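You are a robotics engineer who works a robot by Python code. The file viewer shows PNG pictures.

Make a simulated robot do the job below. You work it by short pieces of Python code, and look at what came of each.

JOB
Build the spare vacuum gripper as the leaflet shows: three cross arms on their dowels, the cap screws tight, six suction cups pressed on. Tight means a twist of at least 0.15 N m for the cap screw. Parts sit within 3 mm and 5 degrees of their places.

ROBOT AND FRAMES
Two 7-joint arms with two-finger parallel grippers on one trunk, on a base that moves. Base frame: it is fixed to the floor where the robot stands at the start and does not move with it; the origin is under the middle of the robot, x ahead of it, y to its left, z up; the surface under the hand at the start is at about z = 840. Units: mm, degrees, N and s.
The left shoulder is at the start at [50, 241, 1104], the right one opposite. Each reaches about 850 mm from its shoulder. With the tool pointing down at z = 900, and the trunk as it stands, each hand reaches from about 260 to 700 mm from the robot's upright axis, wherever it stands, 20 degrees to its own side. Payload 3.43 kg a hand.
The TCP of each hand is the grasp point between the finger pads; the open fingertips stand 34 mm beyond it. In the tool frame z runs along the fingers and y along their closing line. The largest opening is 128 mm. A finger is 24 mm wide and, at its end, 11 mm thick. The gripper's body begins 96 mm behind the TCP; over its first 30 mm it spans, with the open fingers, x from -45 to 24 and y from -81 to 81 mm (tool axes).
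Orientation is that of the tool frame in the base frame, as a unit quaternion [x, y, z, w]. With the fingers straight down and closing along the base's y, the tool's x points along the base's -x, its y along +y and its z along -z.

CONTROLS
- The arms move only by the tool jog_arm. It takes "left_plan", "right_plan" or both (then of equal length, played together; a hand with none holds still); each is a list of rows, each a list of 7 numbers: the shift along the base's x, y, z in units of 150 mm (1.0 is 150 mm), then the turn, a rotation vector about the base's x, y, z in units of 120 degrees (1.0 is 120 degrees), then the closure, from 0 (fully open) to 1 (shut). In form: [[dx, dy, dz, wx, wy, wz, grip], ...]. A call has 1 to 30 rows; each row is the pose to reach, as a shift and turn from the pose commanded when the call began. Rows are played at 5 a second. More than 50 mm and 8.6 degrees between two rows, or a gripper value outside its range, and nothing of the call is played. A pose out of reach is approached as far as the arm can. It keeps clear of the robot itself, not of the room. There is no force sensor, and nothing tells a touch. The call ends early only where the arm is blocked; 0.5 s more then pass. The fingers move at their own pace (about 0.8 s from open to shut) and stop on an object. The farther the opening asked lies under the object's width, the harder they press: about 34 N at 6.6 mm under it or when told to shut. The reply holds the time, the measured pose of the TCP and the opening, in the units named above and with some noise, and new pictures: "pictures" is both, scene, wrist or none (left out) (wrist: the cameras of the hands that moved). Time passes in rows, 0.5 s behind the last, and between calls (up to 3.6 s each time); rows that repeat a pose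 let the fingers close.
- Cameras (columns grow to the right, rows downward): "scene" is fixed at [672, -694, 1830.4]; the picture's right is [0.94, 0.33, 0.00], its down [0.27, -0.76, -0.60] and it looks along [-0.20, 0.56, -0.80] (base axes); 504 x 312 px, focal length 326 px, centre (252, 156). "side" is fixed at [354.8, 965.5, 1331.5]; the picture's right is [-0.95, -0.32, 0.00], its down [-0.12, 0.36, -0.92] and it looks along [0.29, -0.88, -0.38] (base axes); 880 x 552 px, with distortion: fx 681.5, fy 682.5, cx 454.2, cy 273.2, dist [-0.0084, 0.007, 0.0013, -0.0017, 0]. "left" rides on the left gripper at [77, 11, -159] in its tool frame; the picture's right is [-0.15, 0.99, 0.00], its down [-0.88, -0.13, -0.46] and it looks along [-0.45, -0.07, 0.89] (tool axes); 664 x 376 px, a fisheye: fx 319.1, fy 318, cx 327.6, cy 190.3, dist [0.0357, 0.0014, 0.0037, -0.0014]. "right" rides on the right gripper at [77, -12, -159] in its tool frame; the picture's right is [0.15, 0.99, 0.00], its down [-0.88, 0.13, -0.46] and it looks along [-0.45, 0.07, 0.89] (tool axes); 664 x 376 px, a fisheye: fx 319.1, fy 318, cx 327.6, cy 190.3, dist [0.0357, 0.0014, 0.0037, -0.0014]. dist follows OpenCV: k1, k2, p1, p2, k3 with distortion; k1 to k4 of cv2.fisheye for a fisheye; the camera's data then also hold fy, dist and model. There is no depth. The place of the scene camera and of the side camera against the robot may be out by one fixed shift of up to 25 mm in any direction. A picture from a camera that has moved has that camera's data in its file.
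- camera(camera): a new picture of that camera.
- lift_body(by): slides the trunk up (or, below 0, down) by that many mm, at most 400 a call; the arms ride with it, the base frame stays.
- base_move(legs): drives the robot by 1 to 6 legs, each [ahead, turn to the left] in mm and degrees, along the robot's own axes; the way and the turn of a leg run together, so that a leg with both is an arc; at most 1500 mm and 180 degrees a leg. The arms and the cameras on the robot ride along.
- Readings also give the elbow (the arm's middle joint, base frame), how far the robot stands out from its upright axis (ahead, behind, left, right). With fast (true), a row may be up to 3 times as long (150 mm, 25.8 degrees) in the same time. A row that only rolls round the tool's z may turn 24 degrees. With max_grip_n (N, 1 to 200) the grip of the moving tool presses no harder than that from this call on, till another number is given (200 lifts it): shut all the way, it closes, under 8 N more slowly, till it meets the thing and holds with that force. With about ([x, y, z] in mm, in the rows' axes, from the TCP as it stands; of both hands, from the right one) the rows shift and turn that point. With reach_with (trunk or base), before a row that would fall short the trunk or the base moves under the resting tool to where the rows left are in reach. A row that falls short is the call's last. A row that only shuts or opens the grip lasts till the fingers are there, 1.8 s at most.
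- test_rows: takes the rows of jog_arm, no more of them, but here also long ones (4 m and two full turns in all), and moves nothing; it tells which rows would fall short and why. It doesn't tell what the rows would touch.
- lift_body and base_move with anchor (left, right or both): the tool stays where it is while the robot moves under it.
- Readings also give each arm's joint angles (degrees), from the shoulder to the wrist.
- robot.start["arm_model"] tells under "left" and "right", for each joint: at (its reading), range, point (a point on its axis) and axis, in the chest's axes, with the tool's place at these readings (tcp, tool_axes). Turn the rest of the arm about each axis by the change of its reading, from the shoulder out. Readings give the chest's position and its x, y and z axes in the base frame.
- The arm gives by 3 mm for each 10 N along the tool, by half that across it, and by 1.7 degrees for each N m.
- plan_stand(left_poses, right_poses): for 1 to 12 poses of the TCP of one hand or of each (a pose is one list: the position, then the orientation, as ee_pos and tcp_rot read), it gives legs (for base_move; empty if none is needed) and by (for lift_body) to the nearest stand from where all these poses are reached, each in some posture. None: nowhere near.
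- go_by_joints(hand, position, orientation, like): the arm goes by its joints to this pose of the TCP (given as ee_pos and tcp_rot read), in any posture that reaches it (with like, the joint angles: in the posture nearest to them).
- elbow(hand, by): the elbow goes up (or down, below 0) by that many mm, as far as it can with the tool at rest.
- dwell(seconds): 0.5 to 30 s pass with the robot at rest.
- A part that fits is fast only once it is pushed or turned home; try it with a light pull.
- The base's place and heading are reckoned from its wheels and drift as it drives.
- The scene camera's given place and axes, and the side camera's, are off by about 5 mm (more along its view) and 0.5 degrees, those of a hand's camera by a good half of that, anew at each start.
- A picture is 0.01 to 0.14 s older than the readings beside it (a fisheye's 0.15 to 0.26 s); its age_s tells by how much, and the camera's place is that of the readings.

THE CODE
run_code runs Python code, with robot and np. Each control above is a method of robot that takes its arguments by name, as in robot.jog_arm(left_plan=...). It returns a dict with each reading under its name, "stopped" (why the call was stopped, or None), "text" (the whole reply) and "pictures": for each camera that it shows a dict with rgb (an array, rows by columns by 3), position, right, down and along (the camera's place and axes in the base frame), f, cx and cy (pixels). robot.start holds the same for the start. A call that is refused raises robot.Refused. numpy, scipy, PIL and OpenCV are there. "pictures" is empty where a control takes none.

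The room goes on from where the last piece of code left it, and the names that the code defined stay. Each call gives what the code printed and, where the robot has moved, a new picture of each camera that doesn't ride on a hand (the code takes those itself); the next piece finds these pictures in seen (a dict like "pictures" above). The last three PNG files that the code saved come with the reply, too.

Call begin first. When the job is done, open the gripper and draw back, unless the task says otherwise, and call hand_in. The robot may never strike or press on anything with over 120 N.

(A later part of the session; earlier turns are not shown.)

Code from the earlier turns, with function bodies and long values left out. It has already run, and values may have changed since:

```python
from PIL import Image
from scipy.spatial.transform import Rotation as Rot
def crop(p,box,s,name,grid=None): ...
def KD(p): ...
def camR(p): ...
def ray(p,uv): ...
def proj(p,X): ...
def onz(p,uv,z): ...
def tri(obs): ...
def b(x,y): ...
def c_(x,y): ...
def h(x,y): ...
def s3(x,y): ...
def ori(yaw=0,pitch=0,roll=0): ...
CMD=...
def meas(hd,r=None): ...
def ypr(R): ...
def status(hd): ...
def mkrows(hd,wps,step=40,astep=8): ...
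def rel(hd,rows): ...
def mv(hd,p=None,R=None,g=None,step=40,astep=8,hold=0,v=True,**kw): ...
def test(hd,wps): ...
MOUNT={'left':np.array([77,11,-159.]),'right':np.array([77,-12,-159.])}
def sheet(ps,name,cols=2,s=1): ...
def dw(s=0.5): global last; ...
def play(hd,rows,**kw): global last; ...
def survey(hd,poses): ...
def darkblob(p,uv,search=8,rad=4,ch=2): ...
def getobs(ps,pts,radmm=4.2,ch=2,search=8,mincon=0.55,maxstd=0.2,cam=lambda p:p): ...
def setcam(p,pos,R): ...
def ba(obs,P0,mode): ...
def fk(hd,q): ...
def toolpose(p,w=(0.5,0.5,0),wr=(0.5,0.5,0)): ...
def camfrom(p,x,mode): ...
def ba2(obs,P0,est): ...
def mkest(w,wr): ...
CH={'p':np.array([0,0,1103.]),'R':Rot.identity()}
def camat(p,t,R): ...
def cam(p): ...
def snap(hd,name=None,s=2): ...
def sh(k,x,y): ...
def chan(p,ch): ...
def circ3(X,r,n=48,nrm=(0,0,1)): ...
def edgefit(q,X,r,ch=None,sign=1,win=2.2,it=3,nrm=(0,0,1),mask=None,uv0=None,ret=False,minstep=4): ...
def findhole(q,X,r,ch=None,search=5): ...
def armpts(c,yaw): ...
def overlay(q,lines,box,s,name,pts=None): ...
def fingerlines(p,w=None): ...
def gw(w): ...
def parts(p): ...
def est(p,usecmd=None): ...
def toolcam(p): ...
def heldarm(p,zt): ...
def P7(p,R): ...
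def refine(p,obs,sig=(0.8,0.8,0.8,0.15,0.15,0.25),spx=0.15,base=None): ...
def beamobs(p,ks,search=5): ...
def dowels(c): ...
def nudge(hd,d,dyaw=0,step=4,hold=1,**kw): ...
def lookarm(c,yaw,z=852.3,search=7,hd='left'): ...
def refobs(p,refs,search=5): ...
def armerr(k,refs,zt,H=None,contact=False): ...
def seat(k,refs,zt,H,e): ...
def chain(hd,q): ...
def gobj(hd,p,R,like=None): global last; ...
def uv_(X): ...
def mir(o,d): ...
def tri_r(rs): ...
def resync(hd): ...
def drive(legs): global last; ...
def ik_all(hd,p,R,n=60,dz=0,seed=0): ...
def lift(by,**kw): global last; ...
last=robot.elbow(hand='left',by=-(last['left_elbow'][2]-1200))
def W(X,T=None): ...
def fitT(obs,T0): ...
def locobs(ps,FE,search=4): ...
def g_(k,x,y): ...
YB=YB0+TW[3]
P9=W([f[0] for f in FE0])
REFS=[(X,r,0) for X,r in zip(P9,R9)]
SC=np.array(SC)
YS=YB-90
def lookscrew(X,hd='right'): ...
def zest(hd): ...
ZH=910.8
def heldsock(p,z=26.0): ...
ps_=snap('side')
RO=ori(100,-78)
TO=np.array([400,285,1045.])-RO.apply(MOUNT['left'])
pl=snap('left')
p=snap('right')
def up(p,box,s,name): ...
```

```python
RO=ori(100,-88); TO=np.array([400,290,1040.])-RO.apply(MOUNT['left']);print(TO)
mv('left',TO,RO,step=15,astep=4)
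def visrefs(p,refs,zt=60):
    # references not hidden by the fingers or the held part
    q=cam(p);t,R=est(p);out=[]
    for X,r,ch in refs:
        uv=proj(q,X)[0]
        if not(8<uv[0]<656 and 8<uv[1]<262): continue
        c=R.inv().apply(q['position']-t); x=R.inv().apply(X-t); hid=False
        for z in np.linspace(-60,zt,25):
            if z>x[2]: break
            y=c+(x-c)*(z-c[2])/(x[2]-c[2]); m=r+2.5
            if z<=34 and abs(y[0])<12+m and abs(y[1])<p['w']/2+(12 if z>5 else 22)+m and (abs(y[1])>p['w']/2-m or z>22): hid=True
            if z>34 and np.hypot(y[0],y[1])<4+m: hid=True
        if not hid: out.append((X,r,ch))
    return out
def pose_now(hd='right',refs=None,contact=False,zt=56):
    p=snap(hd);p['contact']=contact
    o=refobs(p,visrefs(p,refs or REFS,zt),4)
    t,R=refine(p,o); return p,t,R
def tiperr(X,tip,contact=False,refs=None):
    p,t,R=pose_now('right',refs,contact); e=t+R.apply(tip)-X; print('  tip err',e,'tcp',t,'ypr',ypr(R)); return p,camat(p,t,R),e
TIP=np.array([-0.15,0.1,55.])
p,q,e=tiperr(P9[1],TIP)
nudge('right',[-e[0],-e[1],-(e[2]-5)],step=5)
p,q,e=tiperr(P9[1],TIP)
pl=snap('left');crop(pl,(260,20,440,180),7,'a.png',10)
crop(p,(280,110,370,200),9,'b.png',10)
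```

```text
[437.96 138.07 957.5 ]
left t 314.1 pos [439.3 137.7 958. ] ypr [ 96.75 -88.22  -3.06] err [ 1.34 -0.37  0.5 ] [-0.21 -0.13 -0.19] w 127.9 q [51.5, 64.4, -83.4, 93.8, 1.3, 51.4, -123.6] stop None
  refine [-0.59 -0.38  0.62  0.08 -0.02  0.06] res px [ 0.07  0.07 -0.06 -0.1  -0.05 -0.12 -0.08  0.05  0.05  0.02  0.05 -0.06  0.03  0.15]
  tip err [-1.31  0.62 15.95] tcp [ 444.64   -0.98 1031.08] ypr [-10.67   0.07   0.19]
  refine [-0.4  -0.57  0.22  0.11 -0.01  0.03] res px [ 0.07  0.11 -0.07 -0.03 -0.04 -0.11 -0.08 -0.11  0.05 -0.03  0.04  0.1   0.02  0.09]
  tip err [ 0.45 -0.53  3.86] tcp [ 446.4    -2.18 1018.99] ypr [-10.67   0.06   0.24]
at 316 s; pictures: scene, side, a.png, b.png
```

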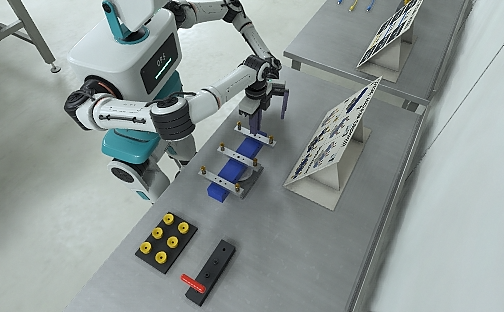

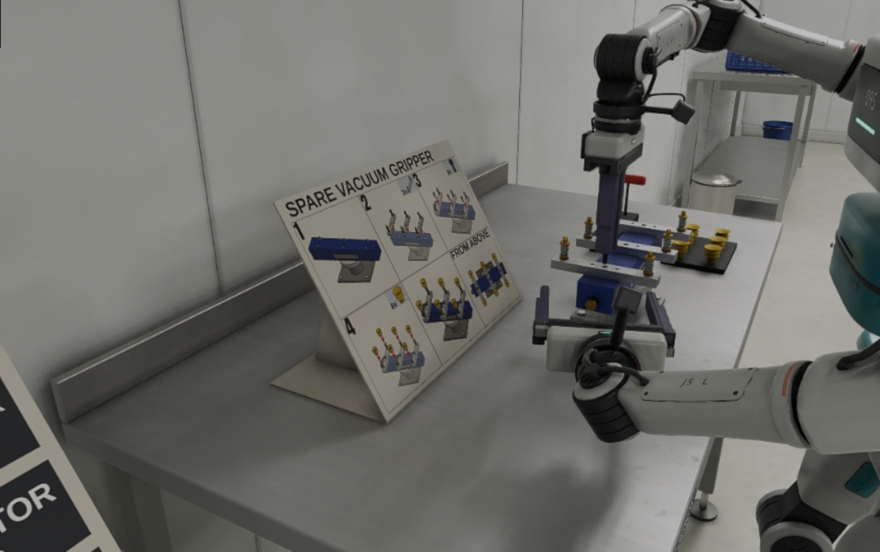

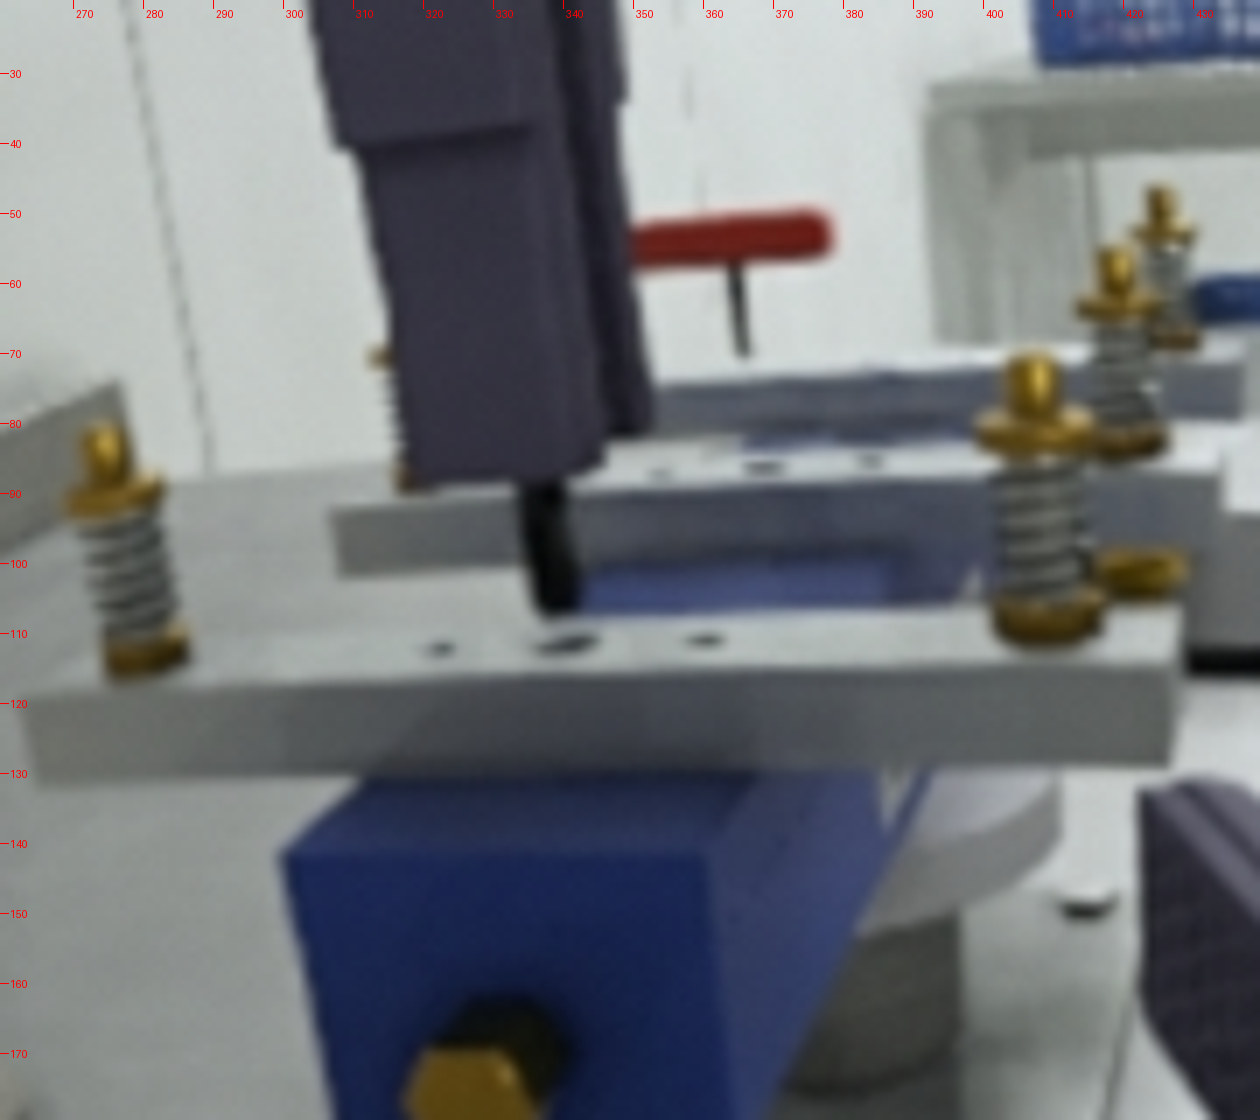

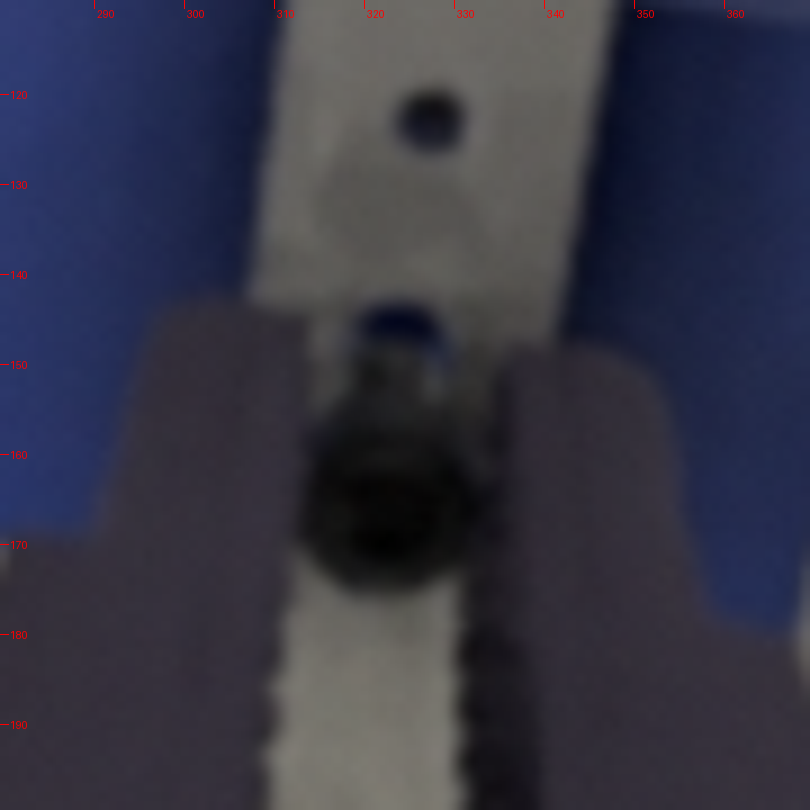

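```python
nudge('right',[-0.4,0.4,-2.5],step=3)
p,q,e=tiperr(P9[1],TIP)
for dz in(-5,-5,-3):
    nudge('right',[0,0,dz],step=2.5)
    p,q,e=tiperr(P9[1],TIP,True);print(zest('right'))
pl=snap('left');crop(pl,(290,50,400,150),8,'a.png',10)
crop(p,(280,110,370,200),6,'b.png',10)
```

```text
refine [-0.73 -0.47  0.7   0.11  0.03 -0.  ] res px [ 0.12  0.09 -0.1  -0.05 -0.05 -0.08 -0.08 -0.09  0.04  0.11  0.08  0.05 -0.01 -0.04]
  tip err [0.06 0.53 1.85] tcp [ 446.01   -1.13 1016.98] ypr [-10.64   0.05   0.25]
  refine [-0.28 -0.39  0.62  0.13 -0.01  0.06] res px [ 0.08  0.14 -0.11 -0.2   0.    0.01 -0.1  -0.1   0.05  0.03  0.06  0.07  0.02  0.06]
  tip err [-1.23  0.33 -3.43] tcp [ 444.75   -1.34 1011.7 ] ypr [-10.62   0.03   0.26]
[1011.36 1011.2  1011.55]
  refine [-0.05 -0.2   0.69  0.11 -0.01  0.02] res px [ 0.07  0.08 -0.09 -0.13 -0.01  0.02 -0.06 -0.04  0.03  0.01  0.01  0.03  0.06  0.05]
  tip err [-0.85 -0.37 -8.43] tcp [ 445.11   -1.96 1006.69] ypr [-10.66   0.06   0.18]
[1006.11 1005.7  1006.55]
  refine [-0.46 -0.67  0.24  0.16 -0.03  0.05] res px [ 0.06  0.08 -0.05 -0.13 -0.05 -0.03 -0.09 -0.02  0.02  0.07  0.08 -0.    0.03  0.04]
  tip err [ -0.94  -0.14 -10.73] tcp [ 444.98   -1.8  1004.4 ] ypr [-10.65   0.1    0.25]
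[1003.55 1004.3  1003.55]
at 320 s; pictures: scene, side, a.png, b.png
```

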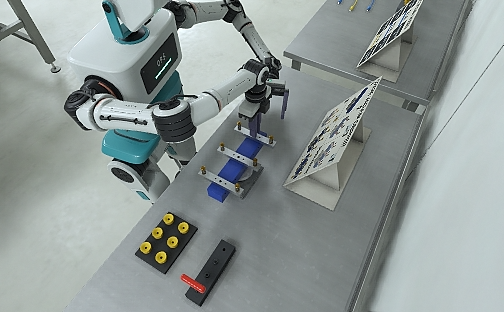

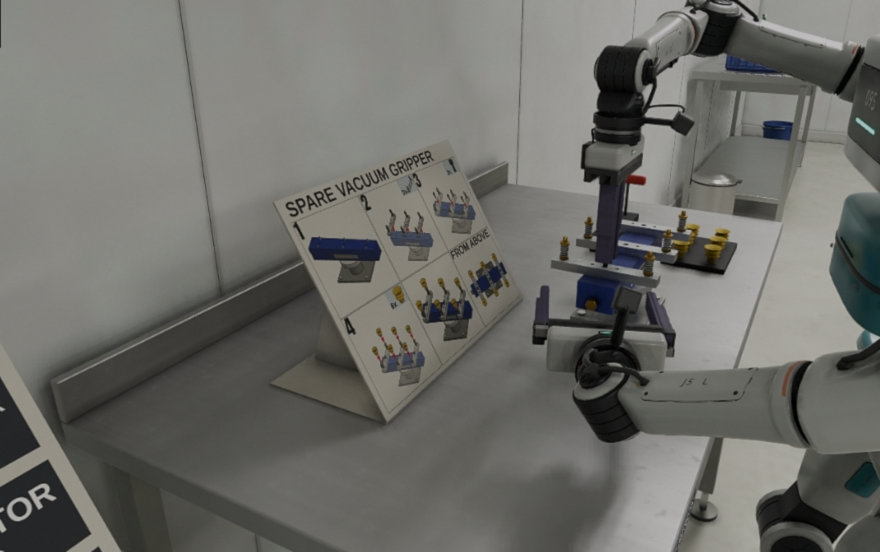

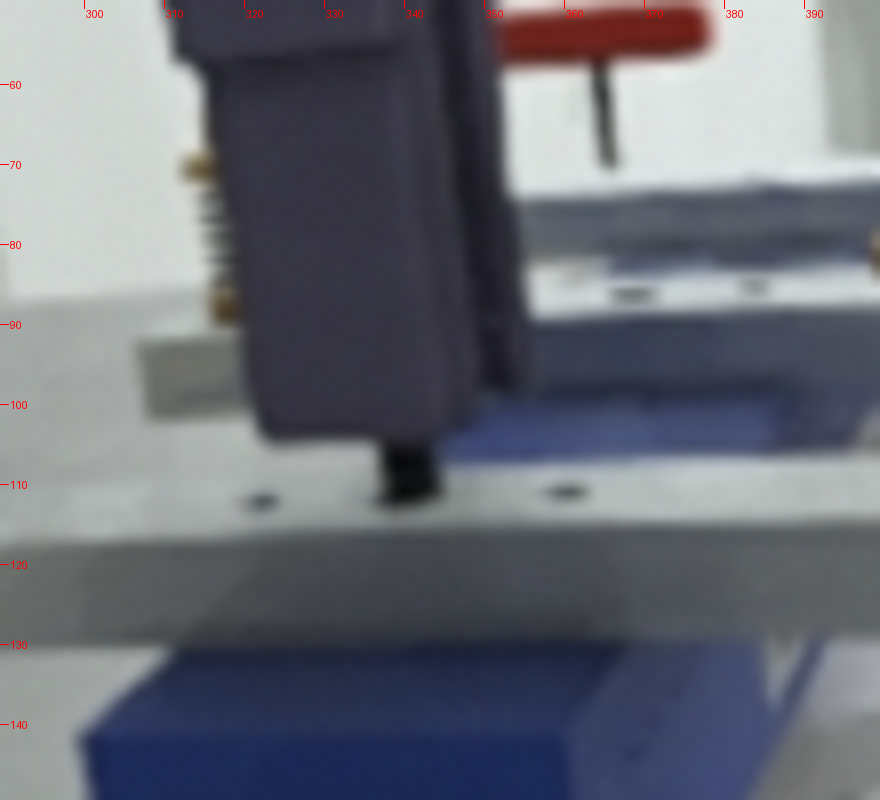

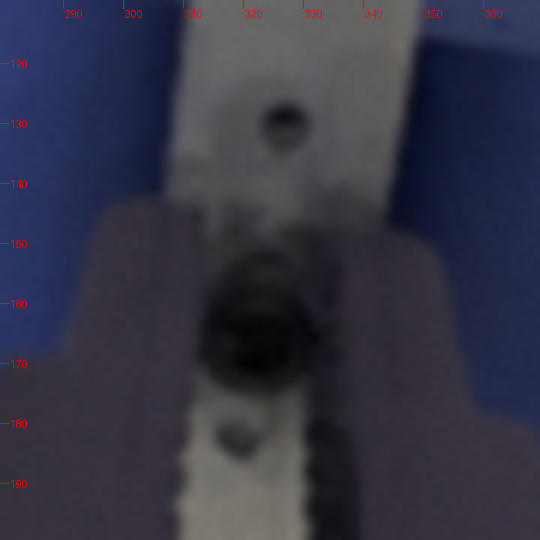

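```python
nudge('right',[0.6,0.1,0],step=3)
for dz in(-2,-2,-2):
    nudge('right',[0,0,dz],step=2)
    p,q,e=tiperr(P9[1],TIP,True);print(zest('right'))
    if zest('right')[:2].mean()-CMD['right'][0][2]>2: break
pl=snap('left');crop(pl,(290,50,400,150),8,'a.png',10)
crop(p,(280,110,370,200),6,'b.png',10)
```

```text
refine [-0.64 -0.29  0.79  0.13  0.    0.04] res px [ 0.11  0.14 -0.1  -0.1  -0.04 -0.09 -0.1  -0.14  0.06  0.05  0.05  0.02  0.03  0.12]
  tip err [ -0.37   0.03 -13.24] tcp [ 445.6    -1.64 1001.89] ypr [-10.66   0.04   0.25]
[1001.1  1001.1  1001.55]
  refine [-0.53 -0.59  0.7   0.16 -0.02  0.05] res px [ 0.1   0.16 -0.1  -0.11 -0.04 -0.15 -0.12 -0.1   0.09  0.    0.02  0.11  0.05  0.11]
  tip err [ -0.65   0.01 -15.09] tcp [ 445.32   -1.65 1000.04] ypr [-10.65   0.04   0.24]
[999.76 998.6  999.55]
  refine [-0.59 -0.59  0.62  0.15 -0.01  0.06] res px [ 0.09  0.14 -0.1  -0.1  -0.06 -0.12 -0.07 -0.09  0.07 -0.04  0.03  0.09  0.06  0.14]
  tip err [ -0.69  -0.02 -15.15] tcp [445.26  -1.66 999.98] ypr [-10.64   0.06   0.23]
[999.76 998.6  997.55]
at 324 s; pictures: scene, side, a.png, b.png
```

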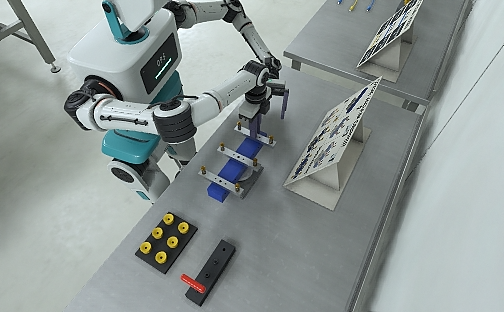

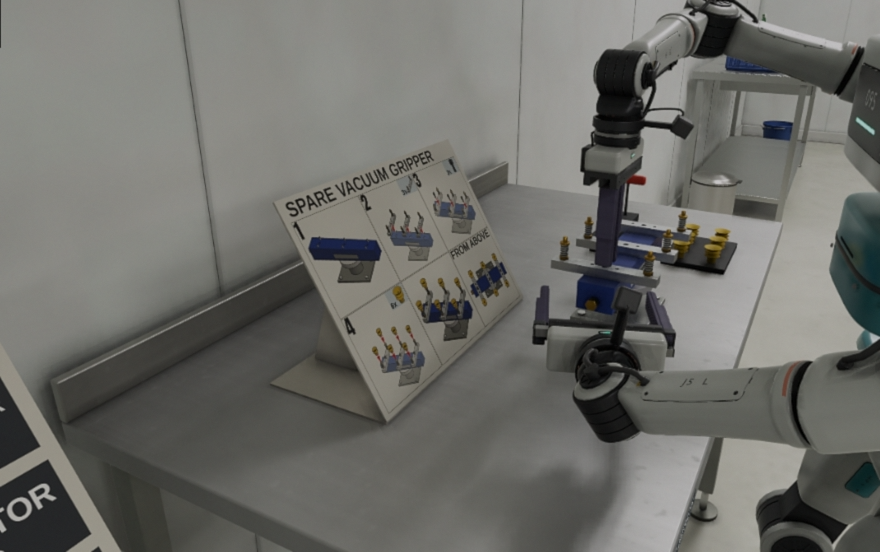

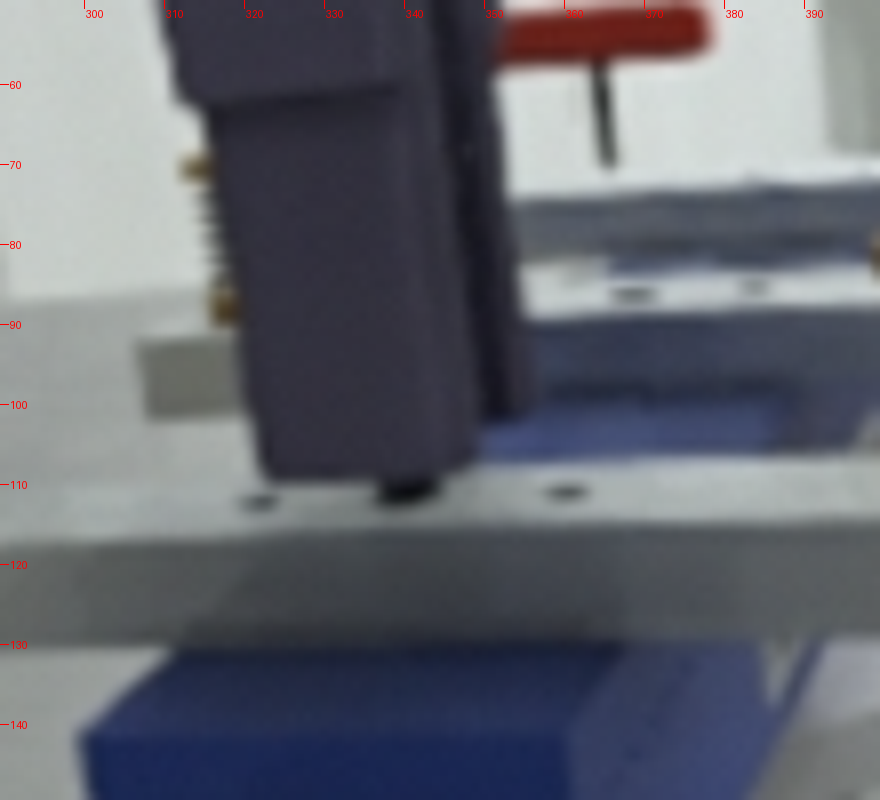

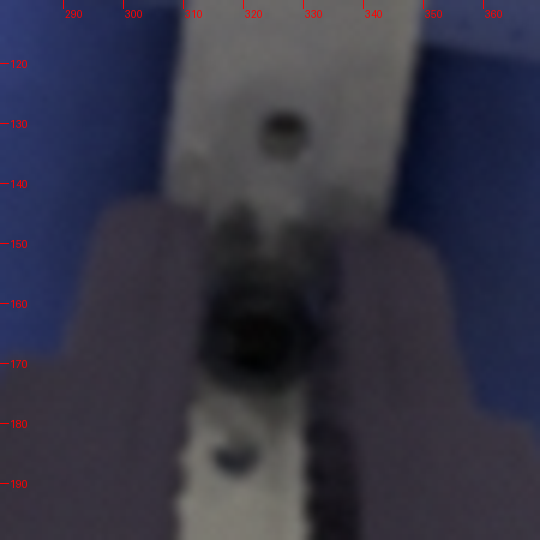

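```python
def roll(hd,deg,astep=14,dz=0,hold=0):
    p0,R0_,g=CMD[hd]; n=int(np.ceil(abs(deg)/astep))
    rows=[(p0+[0,0,dz*(i+1)/n],Rot.from_euler('z',deg*(i+1)/n,degrees=True)*R0_,g) for i in range(n)]
    return play(hd,rows+[rows[-1]]*hold)
def lag(hd='right'):
    tf,Rf=fk(hd,last[hd+'_joint angles']); Rf=CH['R']*Rf; _,Rm=meas(hd)
    return np.array([(Rf*CMD[hd][1].inv()).as_rotvec(degrees=True)[2],(Rm*CMD[hd][1].inv()).as_rotvec(degrees=True)[2]])
def rep(tag=''):
    print(tag,'yaw %.0f'%ypr(CMD['right'][1])[0],'z',zest('right'),'lag',lag(),'xy',np.array(last['right_ee_pos'][:2])-CMD['right'][0][:2],'q7',last['right_joint angles'][6],'w',last['right_gripper_width'])
rep()
for i in range(3):
    assert roll('right',-85,hold=1);dw(0.5);rep()
    p,t,R=pose_now(contact=True);print('   vis',t,ypr(R))
pl=snap('left');crop(pl,(290,50,400,150),8,'a.png',10)
crop(p,(280,110,370,200),6,'b.png',10)
```

```text
yaw -11 z [999.76 998.6  997.55] lag [0.16 0.21] xy [-1.93  0.48] q7 -95.8 w 12.1
 yaw -96 z [999.07 998.2  997.55] lag [-0.14 -0.28] xy [-1.73  0.38] q7 -13.8 w 12.1
  refine [0. 0. 0. 0. 0. 0.] res px []
   vis [445.95  -0.6  998.79] [-96.06  -0.2   -0.18]
 yaw 179 z [998.93 998.4  997.55] lag [-0.39 -0.38] xy [-0.83  1.18] q7 65.9 w 12.1
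  ref not found [464.91  -4.78 960.13]
  refine [-0.69 -0.4   0.34  0.12  0.04 -0.06] res px [-0.07  0.15  0.04 -0.03  0.07 -0.06  0.05 -0.   -0.   -0.07 -0.11  0.03]
   vis [445.84  -1.55 998.65] [178.67  -0.08  -0.28]
 yaw 94 z [998.41 998.1  997.55] lag [-0.05 -0.15] xy [-0.93  1.28] q7 146.1 w 12.1
  refine [-0.09 -0.69  0.13 -0.02  0.01  0.03] res px [ 0.01 -0.01]
   vis [445.9   -1.65 998.54] [94.06 -0.11 -0.2 ]
at 331 s; pictures: scene, side, a.png, b.png
```

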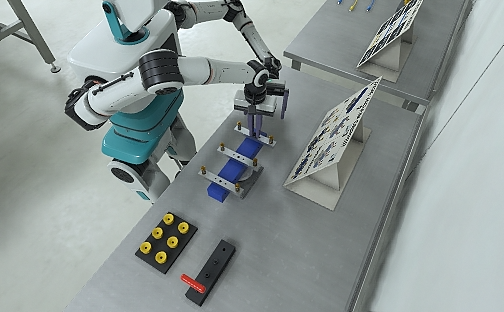

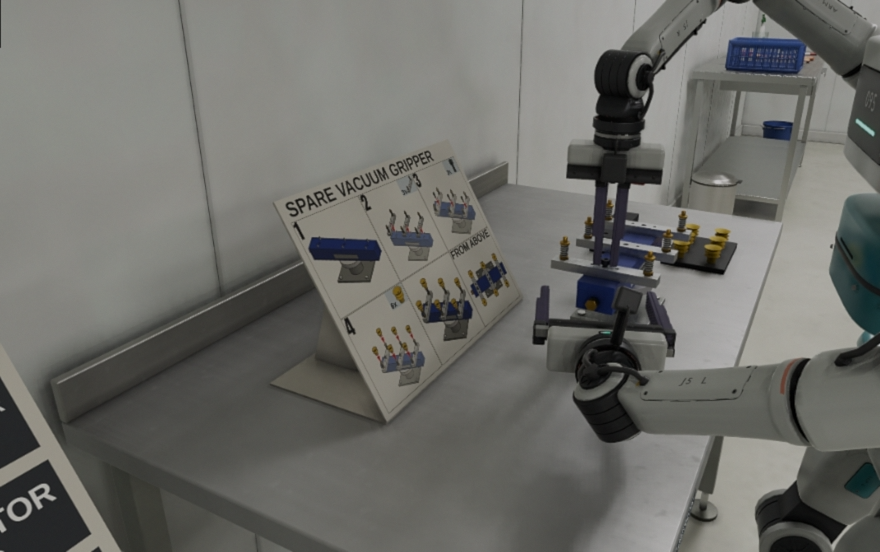

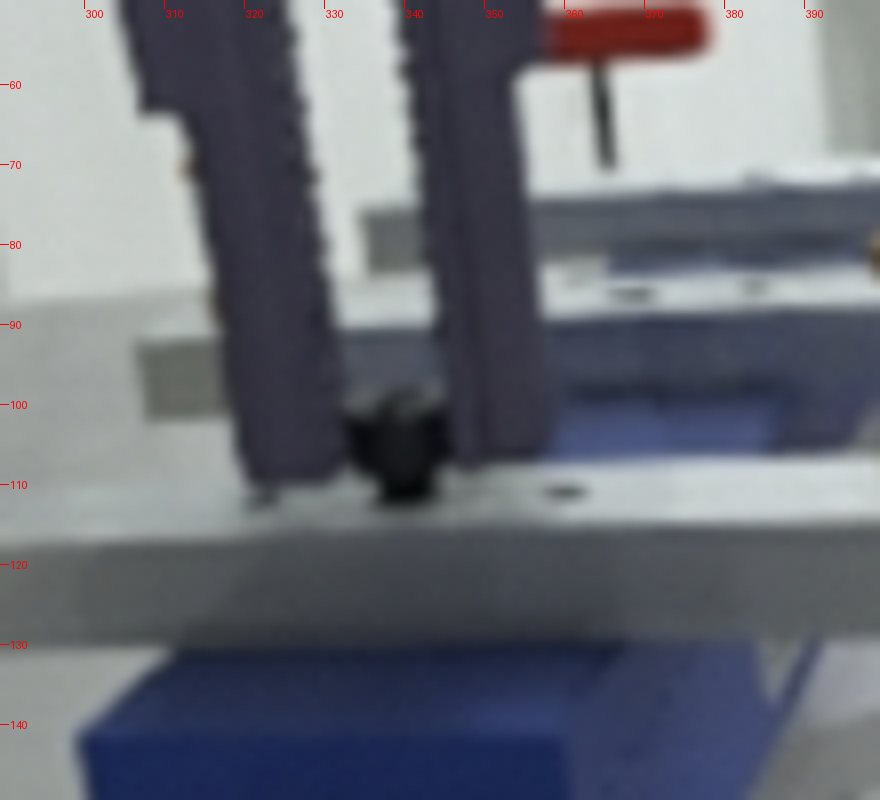

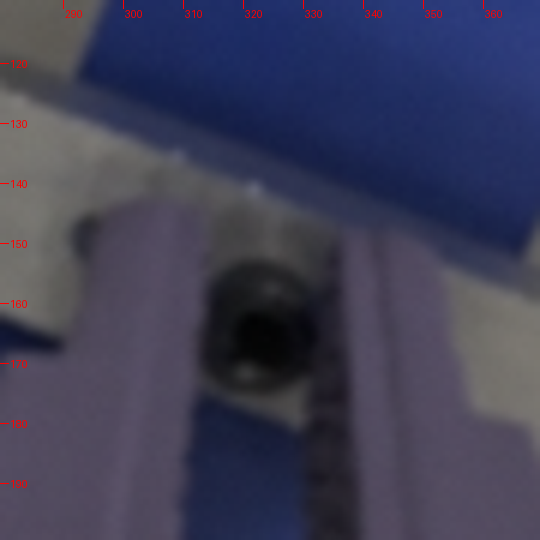

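```python
nudge('right',[0,0,4],step=2);rep('pull')
nudge('right',[0,0,-3.8],step=2);rep('back')
def stroke(z,deg=300,wopen=22):
    mv('right',g=gw(wopen),hold=2,v=False)
    assert roll('right',deg,astep=20)
    P=CMD['right'][0].copy();P[2]=z
    mv('right',P,hold=1,v=False)
    mv('right',g=1.0,hold=2,v=False);rep('gripped')
    for i in range(3):
        assert roll('right',-deg/3,hold=1);dw(0.5);rep()
stroke(997.2)
pl=snap('left');crop(pl,(310,80,380,130),12,'a.png',10)
```

```text
pull yaw 94 z [ 998.92  998.1  1001.55] lag [0.23 0.34] xy [-0.83  1.28] q7 145.8 w 12.1
back yaw 94 z [997.97 998.1  997.75] lag [0.17 0.34] xy [-0.93  1.28] q7 145.8 w 12.1
gripped yaw 34 z [998.1 997.  997.2] lag [0.06 0.07] xy [-2.73  0.48] q7 -139.4 w 12.1
 yaw -66 z [997.35 996.7  997.2 ] lag [-0.03 -0.2 ] xy [-2.53  0.78] q7 -41.1 w 12.1
 yaw -166 z [997.64 995.9  997.2 ] lag [-0.07 -0.1 ] xy [-1.33  0.38] q7 55.5 w 12.0
 yaw 94 z [996.43 995.6  997.2 ] lag [-0.35 -0.4 ] xy [-1.53  0.08] q7 146.6 w 12.0
at 349 s; pictures: scene, side, a.png
```

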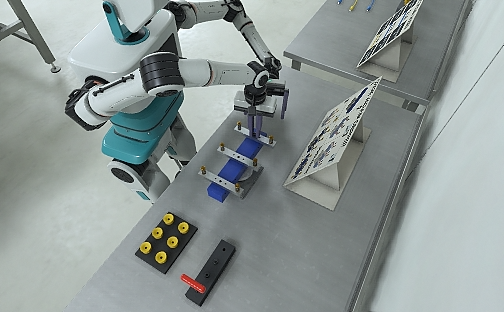

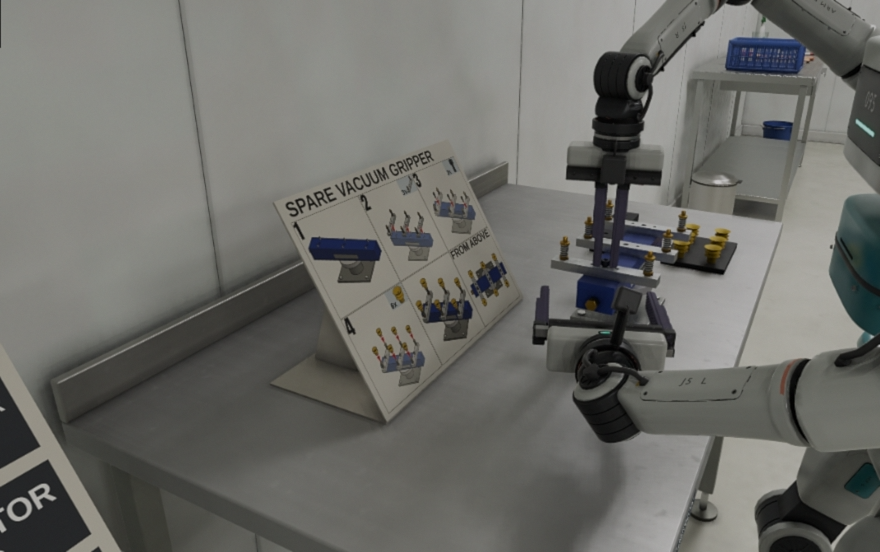

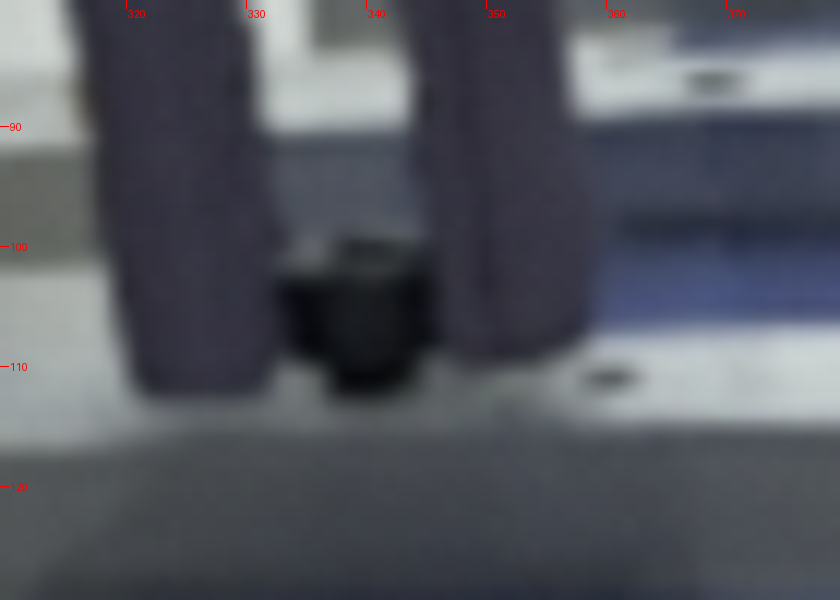

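```python
OBS=[pl]
def strip(ps,box,s,name):
    ims=[crop(p_,box,s,'tmp_.png',10) for p_ in ps]
    import os; os.remove('tmp_.png')
    cols=min(len(ims),max(1,1800//ims[0].width)); rows=(len(ims)+cols-1)//cols
    im=Image.new('RGB',(ims[0].width*cols,ims[0].height*rows))
    for i,m in enumerate(ims): im.paste(m,((i%cols)*m.width,(i//cols)*m.height))
    im.save(name)
for i in range(2):
    stroke(997.0); OBS.append(snap('left'))
strip(OBS,(318,88,366,124),12,'a.png')
```

```text
gripped yaw 34 z [996.45 996.5  997.  ] lag [0.19 0.18] xy [-0.93  0.18] q7 -139.4 w 12.1
 yaw -66 z [996.72 996.5  997.  ] lag [0.27 0.37] xy [-0.13  0.68] q7 -41.1 w 12.1
 yaw -166 z [997.51 996.1  997.  ] lag [-0.25 -0.23] xy [-0.53  1.18] q7 55.6 w 12.1
 yaw 94 z [995.33 996.1  997.  ] lag [-0.2  -0.15] xy [-0.83  0.98] q7 146.9 w 12.1
gripped yaw 34 z [996.8 996.9 997. ] lag [ 0.11 -0.04] xy [-0.53  0.18] q7 -139.5 w 12.0
 yaw -66 z [996.25 996.1  997.  ] lag [-0.33 -0.2 ] xy [-1.23 -0.42] q7 -40.6 w 12.0
 yaw -166 z [996.28 995.7  997.  ] lag [-0.29 -0.34] xy [-1.83 -0.12] q7 56.1 w 12.0
 yaw 94 z [996.15 995.2  997.  ] lag [-0.25 -0.15] xy [-0.43  2.08] q7 148.4 w 12.0
at 379 s; pictures: scene, side, a.png
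```

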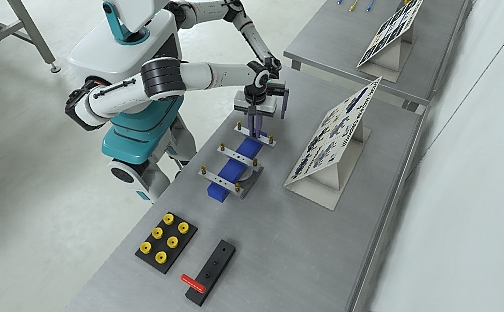

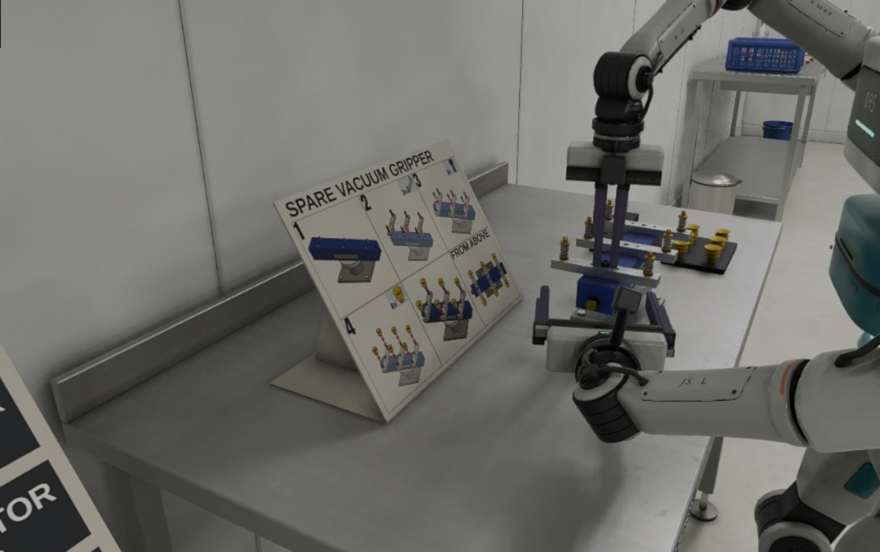

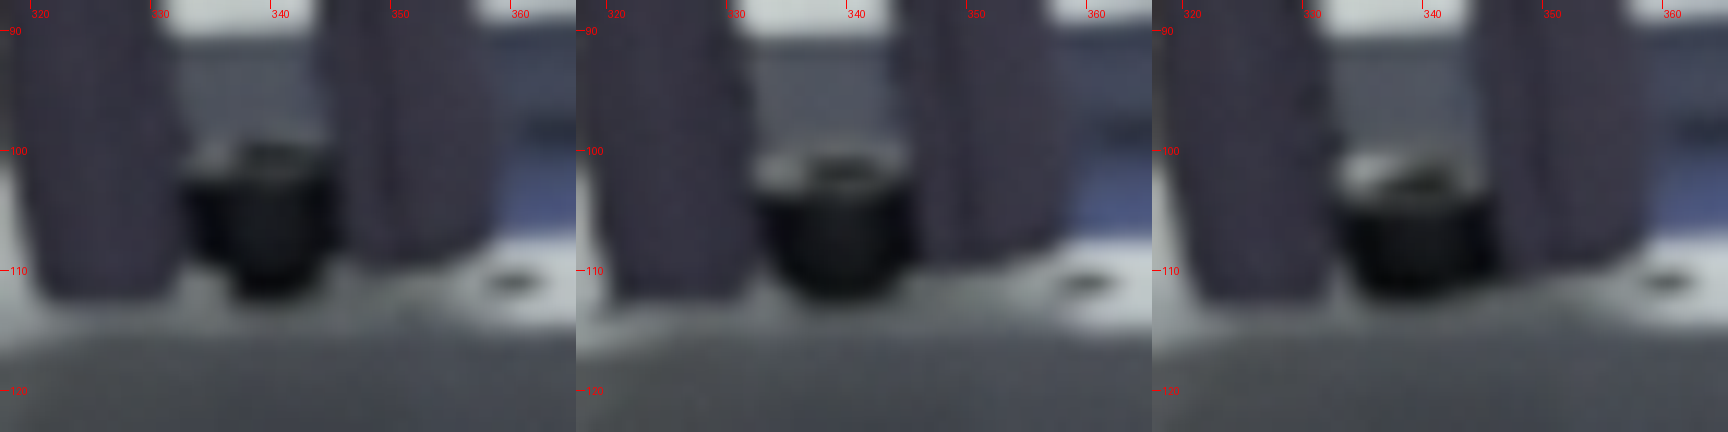

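```python
def stroke(z,deg=300,wopen=22,n=3,pics=None):
    mv('right',g=gw(wopen),hold=2,v=False)
    assert roll('right',deg,astep=20)
    P=CMD['right'][0].copy();P[2]=z
    mv('right',P,hold=1,v=False)
    mv('right',g=1.0,hold=2,v=False);rep('gripped')
    for i in range(n):
        assert roll('right',-deg/n,hold=1);dw(0.5);rep()
        if pics is not None: pics.append(snap('right'))
pp=[]
stroke(996.6,n=8,pics=pp); OBS.append(snap('left'))
strip(OBS[-3:],(318,88,366,124),12,'a.png')
def bright(p,g=2.5):
    q=dict(p);q['rgb']=(255*np.clip(p['rgb']/255.*g,0,1)**0.8).astype(np.uint8);return q
strip([bright(p_) for p_ in pp],(304,148,342,184),11,'b.png')
```

```text
gripped yaw 34 z [996.23 995.5  996.6 ] lag [-0.15 -0.15] xy [-1.63  0.68] q7 -138.9 w 11.9
 yaw -3 z [995.58 995.4  996.6 ] lag [-0.07 -0.06] xy [-1.53  0.88] q7 -102.1 w 11.9
 yaw -41 z [995.93 995.3  996.6 ] lag [0.08 0.13] xy [-1.33  0.98] q7 -65.6 w 11.9
 yaw -78 z [995.48 995.1  996.6 ] lag [-0.1  -0.02] xy [-1.43  1.18] q7 -28.0 w 11.8
 yaw -116 z [996.46 995.   996.6 ] lag [ 0.07 -0.01] xy [-0.43  0.98] q7 7.7 w 11.8
 yaw -153 z [996.33 994.9  996.6 ] lag [0.06 0.09] xy [-0.33  0.78] q7 44.0 w 11.8
 yaw 169 z [995.97 994.8  996.6 ] lag [0.02 0.09] xy [-0.43  0.78] q7 79.9 w 11.8
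 yaw 132 z [995.62 995.4  996.6 ] lag [-0.51 -0.55] xy [-0.33  0.58] q7 114.7 w 10.8
 yaw 94 z [995.97 996.4  996.6 ] lag [-0.    0.01] xy [-1.33 -0.82] q7 148.4 w 10.7
at 398 s; pictures: scene, side, a.png, b.png
```

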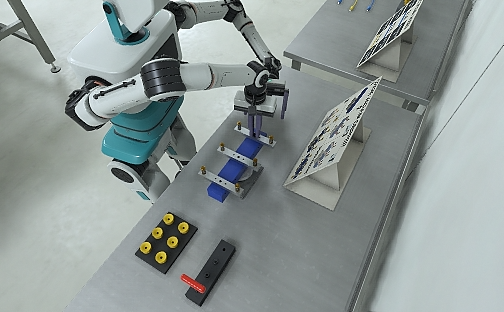

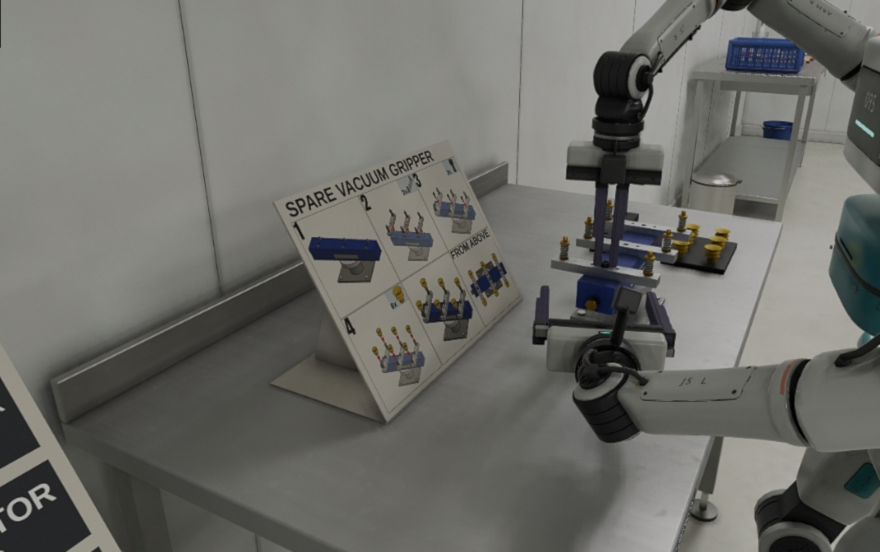

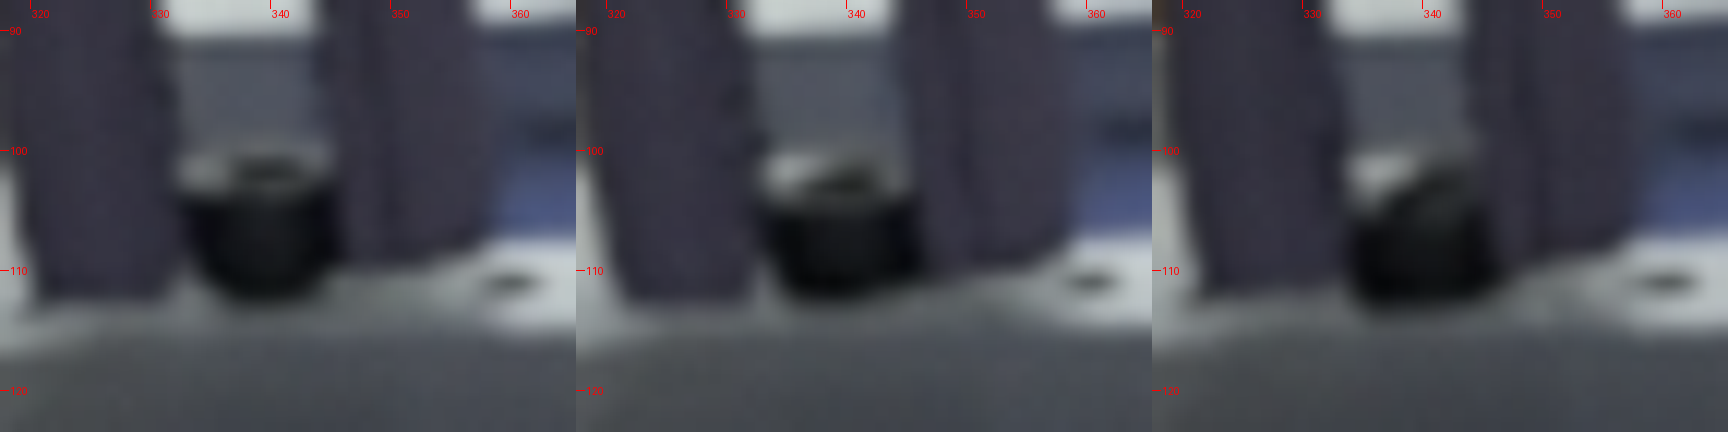

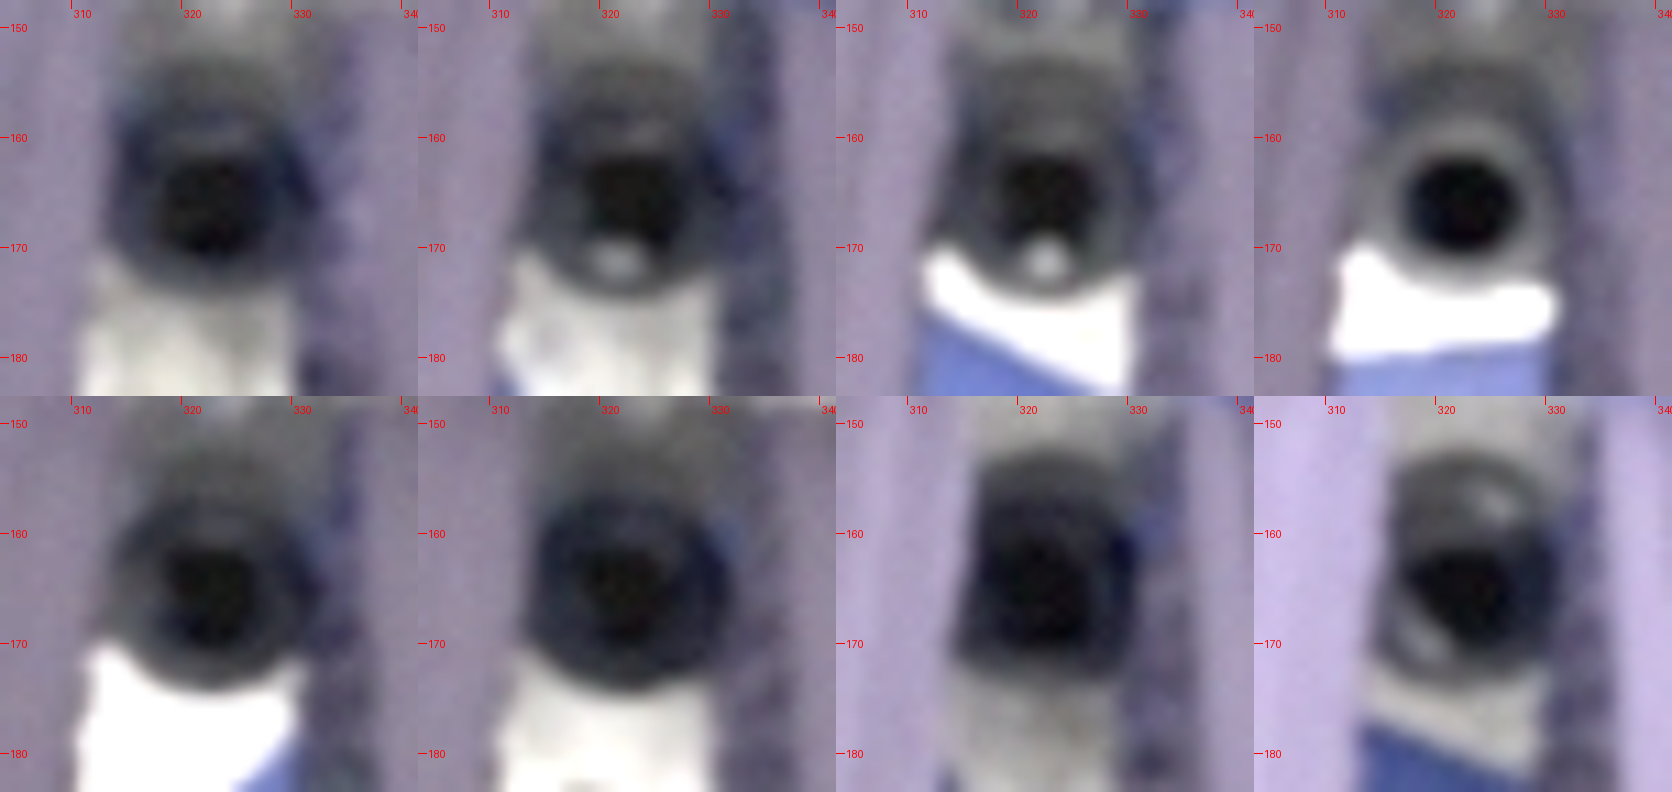

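```python
mv('right',g=gw(24),hold=2,v=False)
mv('right',CMD['right'][0]+[0,0,60],step=20,v=False)
assert roll('right',195,astep=20); print(ypr(CMD['right'][1]))
pl=snap('left');OBS.append(pl)
def fetch_screw(k):
    assert mv('right',(450,-300,1070),ori(YS),g=gw(24),v=False)
    assert mv('right',(SC[k][0],SC[k][1],1000),ori(YS),v=False)
    assert mv('right',(SC[k][0]+.6,SC[k][1],926),ori(YS),step=20,hold=1);dw(0.6)
    p,Y=lookscrew(SC[k]); assert np.linalg.norm(Y-SC[k])<2.5
    d=Y-est(p)[0]; nudge('right',[d[0]*.7-.3,d[1]*.7,ZH-CMD['right'][0][2]],step=5);print(zest('right'))
    p,Y=lookscrew(SC[k]);print(proj(cam(p),Y))
    mv('right',g=1.0,hold=3);dw(0.5)
    p=snap('right');heldsock(p)
    mv('right',CMD['right'][0]+[0,0,30],step=6,v=False)
    mv('right',CMD['right'][0]+[0,0,70],step=25,hold=1);dw(0.5)
    p=snap('right');Y=heldsock(p); return p,Y
p,Y=fetch_screw(1)
overlay(cam(p),fingerlines(p),(270,110,380,230),6,'a.png')
crop(pl,(290,60,400,140),9,'b.png',10)
```

```text
[-70.88  -0.     0.  ]
right t 408.4 pos [ 471.1 -439.3  927.2] ypr [-101.03    0.06    0.25] err [-2.14  0.12  1.2 ] [-0.1  -0.23 -0.16] w 24.5 q [102.8, 65.2, -113.4, 88.6, -84.5, 78.4, -57.3] stop None
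  socket [ 473.42 -439.59  885.14] [ 0.78 -0.17  0.  ] tcp [ 471.95 -439.25  926.66] in tool [ 0.04  1.37 41.52] fit [ 3.41  0.19 48.  ]
[909.54 910.4  910.8 ]
  socket [ 473.52 -439.06  885.14] [0.88 0.36 0.  ] tcp [ 473.13 -439.96  910.24] in tool [ 1.    0.14 25.1 ] fit [ 3.53  0.15 48.  ]
[[322.46 165.74]]
right t 412.2 pos [ 473.4 -439.7  910.3] ypr [-101.03    0.06    0.25] err [-0.57 -0.04 -0.5 ] [-0.1  -0.23 -0.16] w 12.3 q [100.6, 64.8, -113.7, 87.7, -85.0, 76.1, -57.6] stop None
  held socket px [322.34 165.73] tool [ 0.63  0.1  26.  ] [ 3.55  0.15 48.  ]
right t 415.3 pos [ 474.1 -439.1 1012.1] ypr [-101.03    0.07    0.09] err [0.13 0.56 1.3 ] [-0.09 -0.07 -0.16] w 12.3 q [113.0, 64.8, -111.6, 87.5, -80.5, 89.7, -58.2] stop None
  held socket px [322.43 165.76] tool [ 0.62  0.16 26.  ] [ 3.47  0.15 48.  ]
at 416 s; pictures: scene, side, a.png, b.png
```

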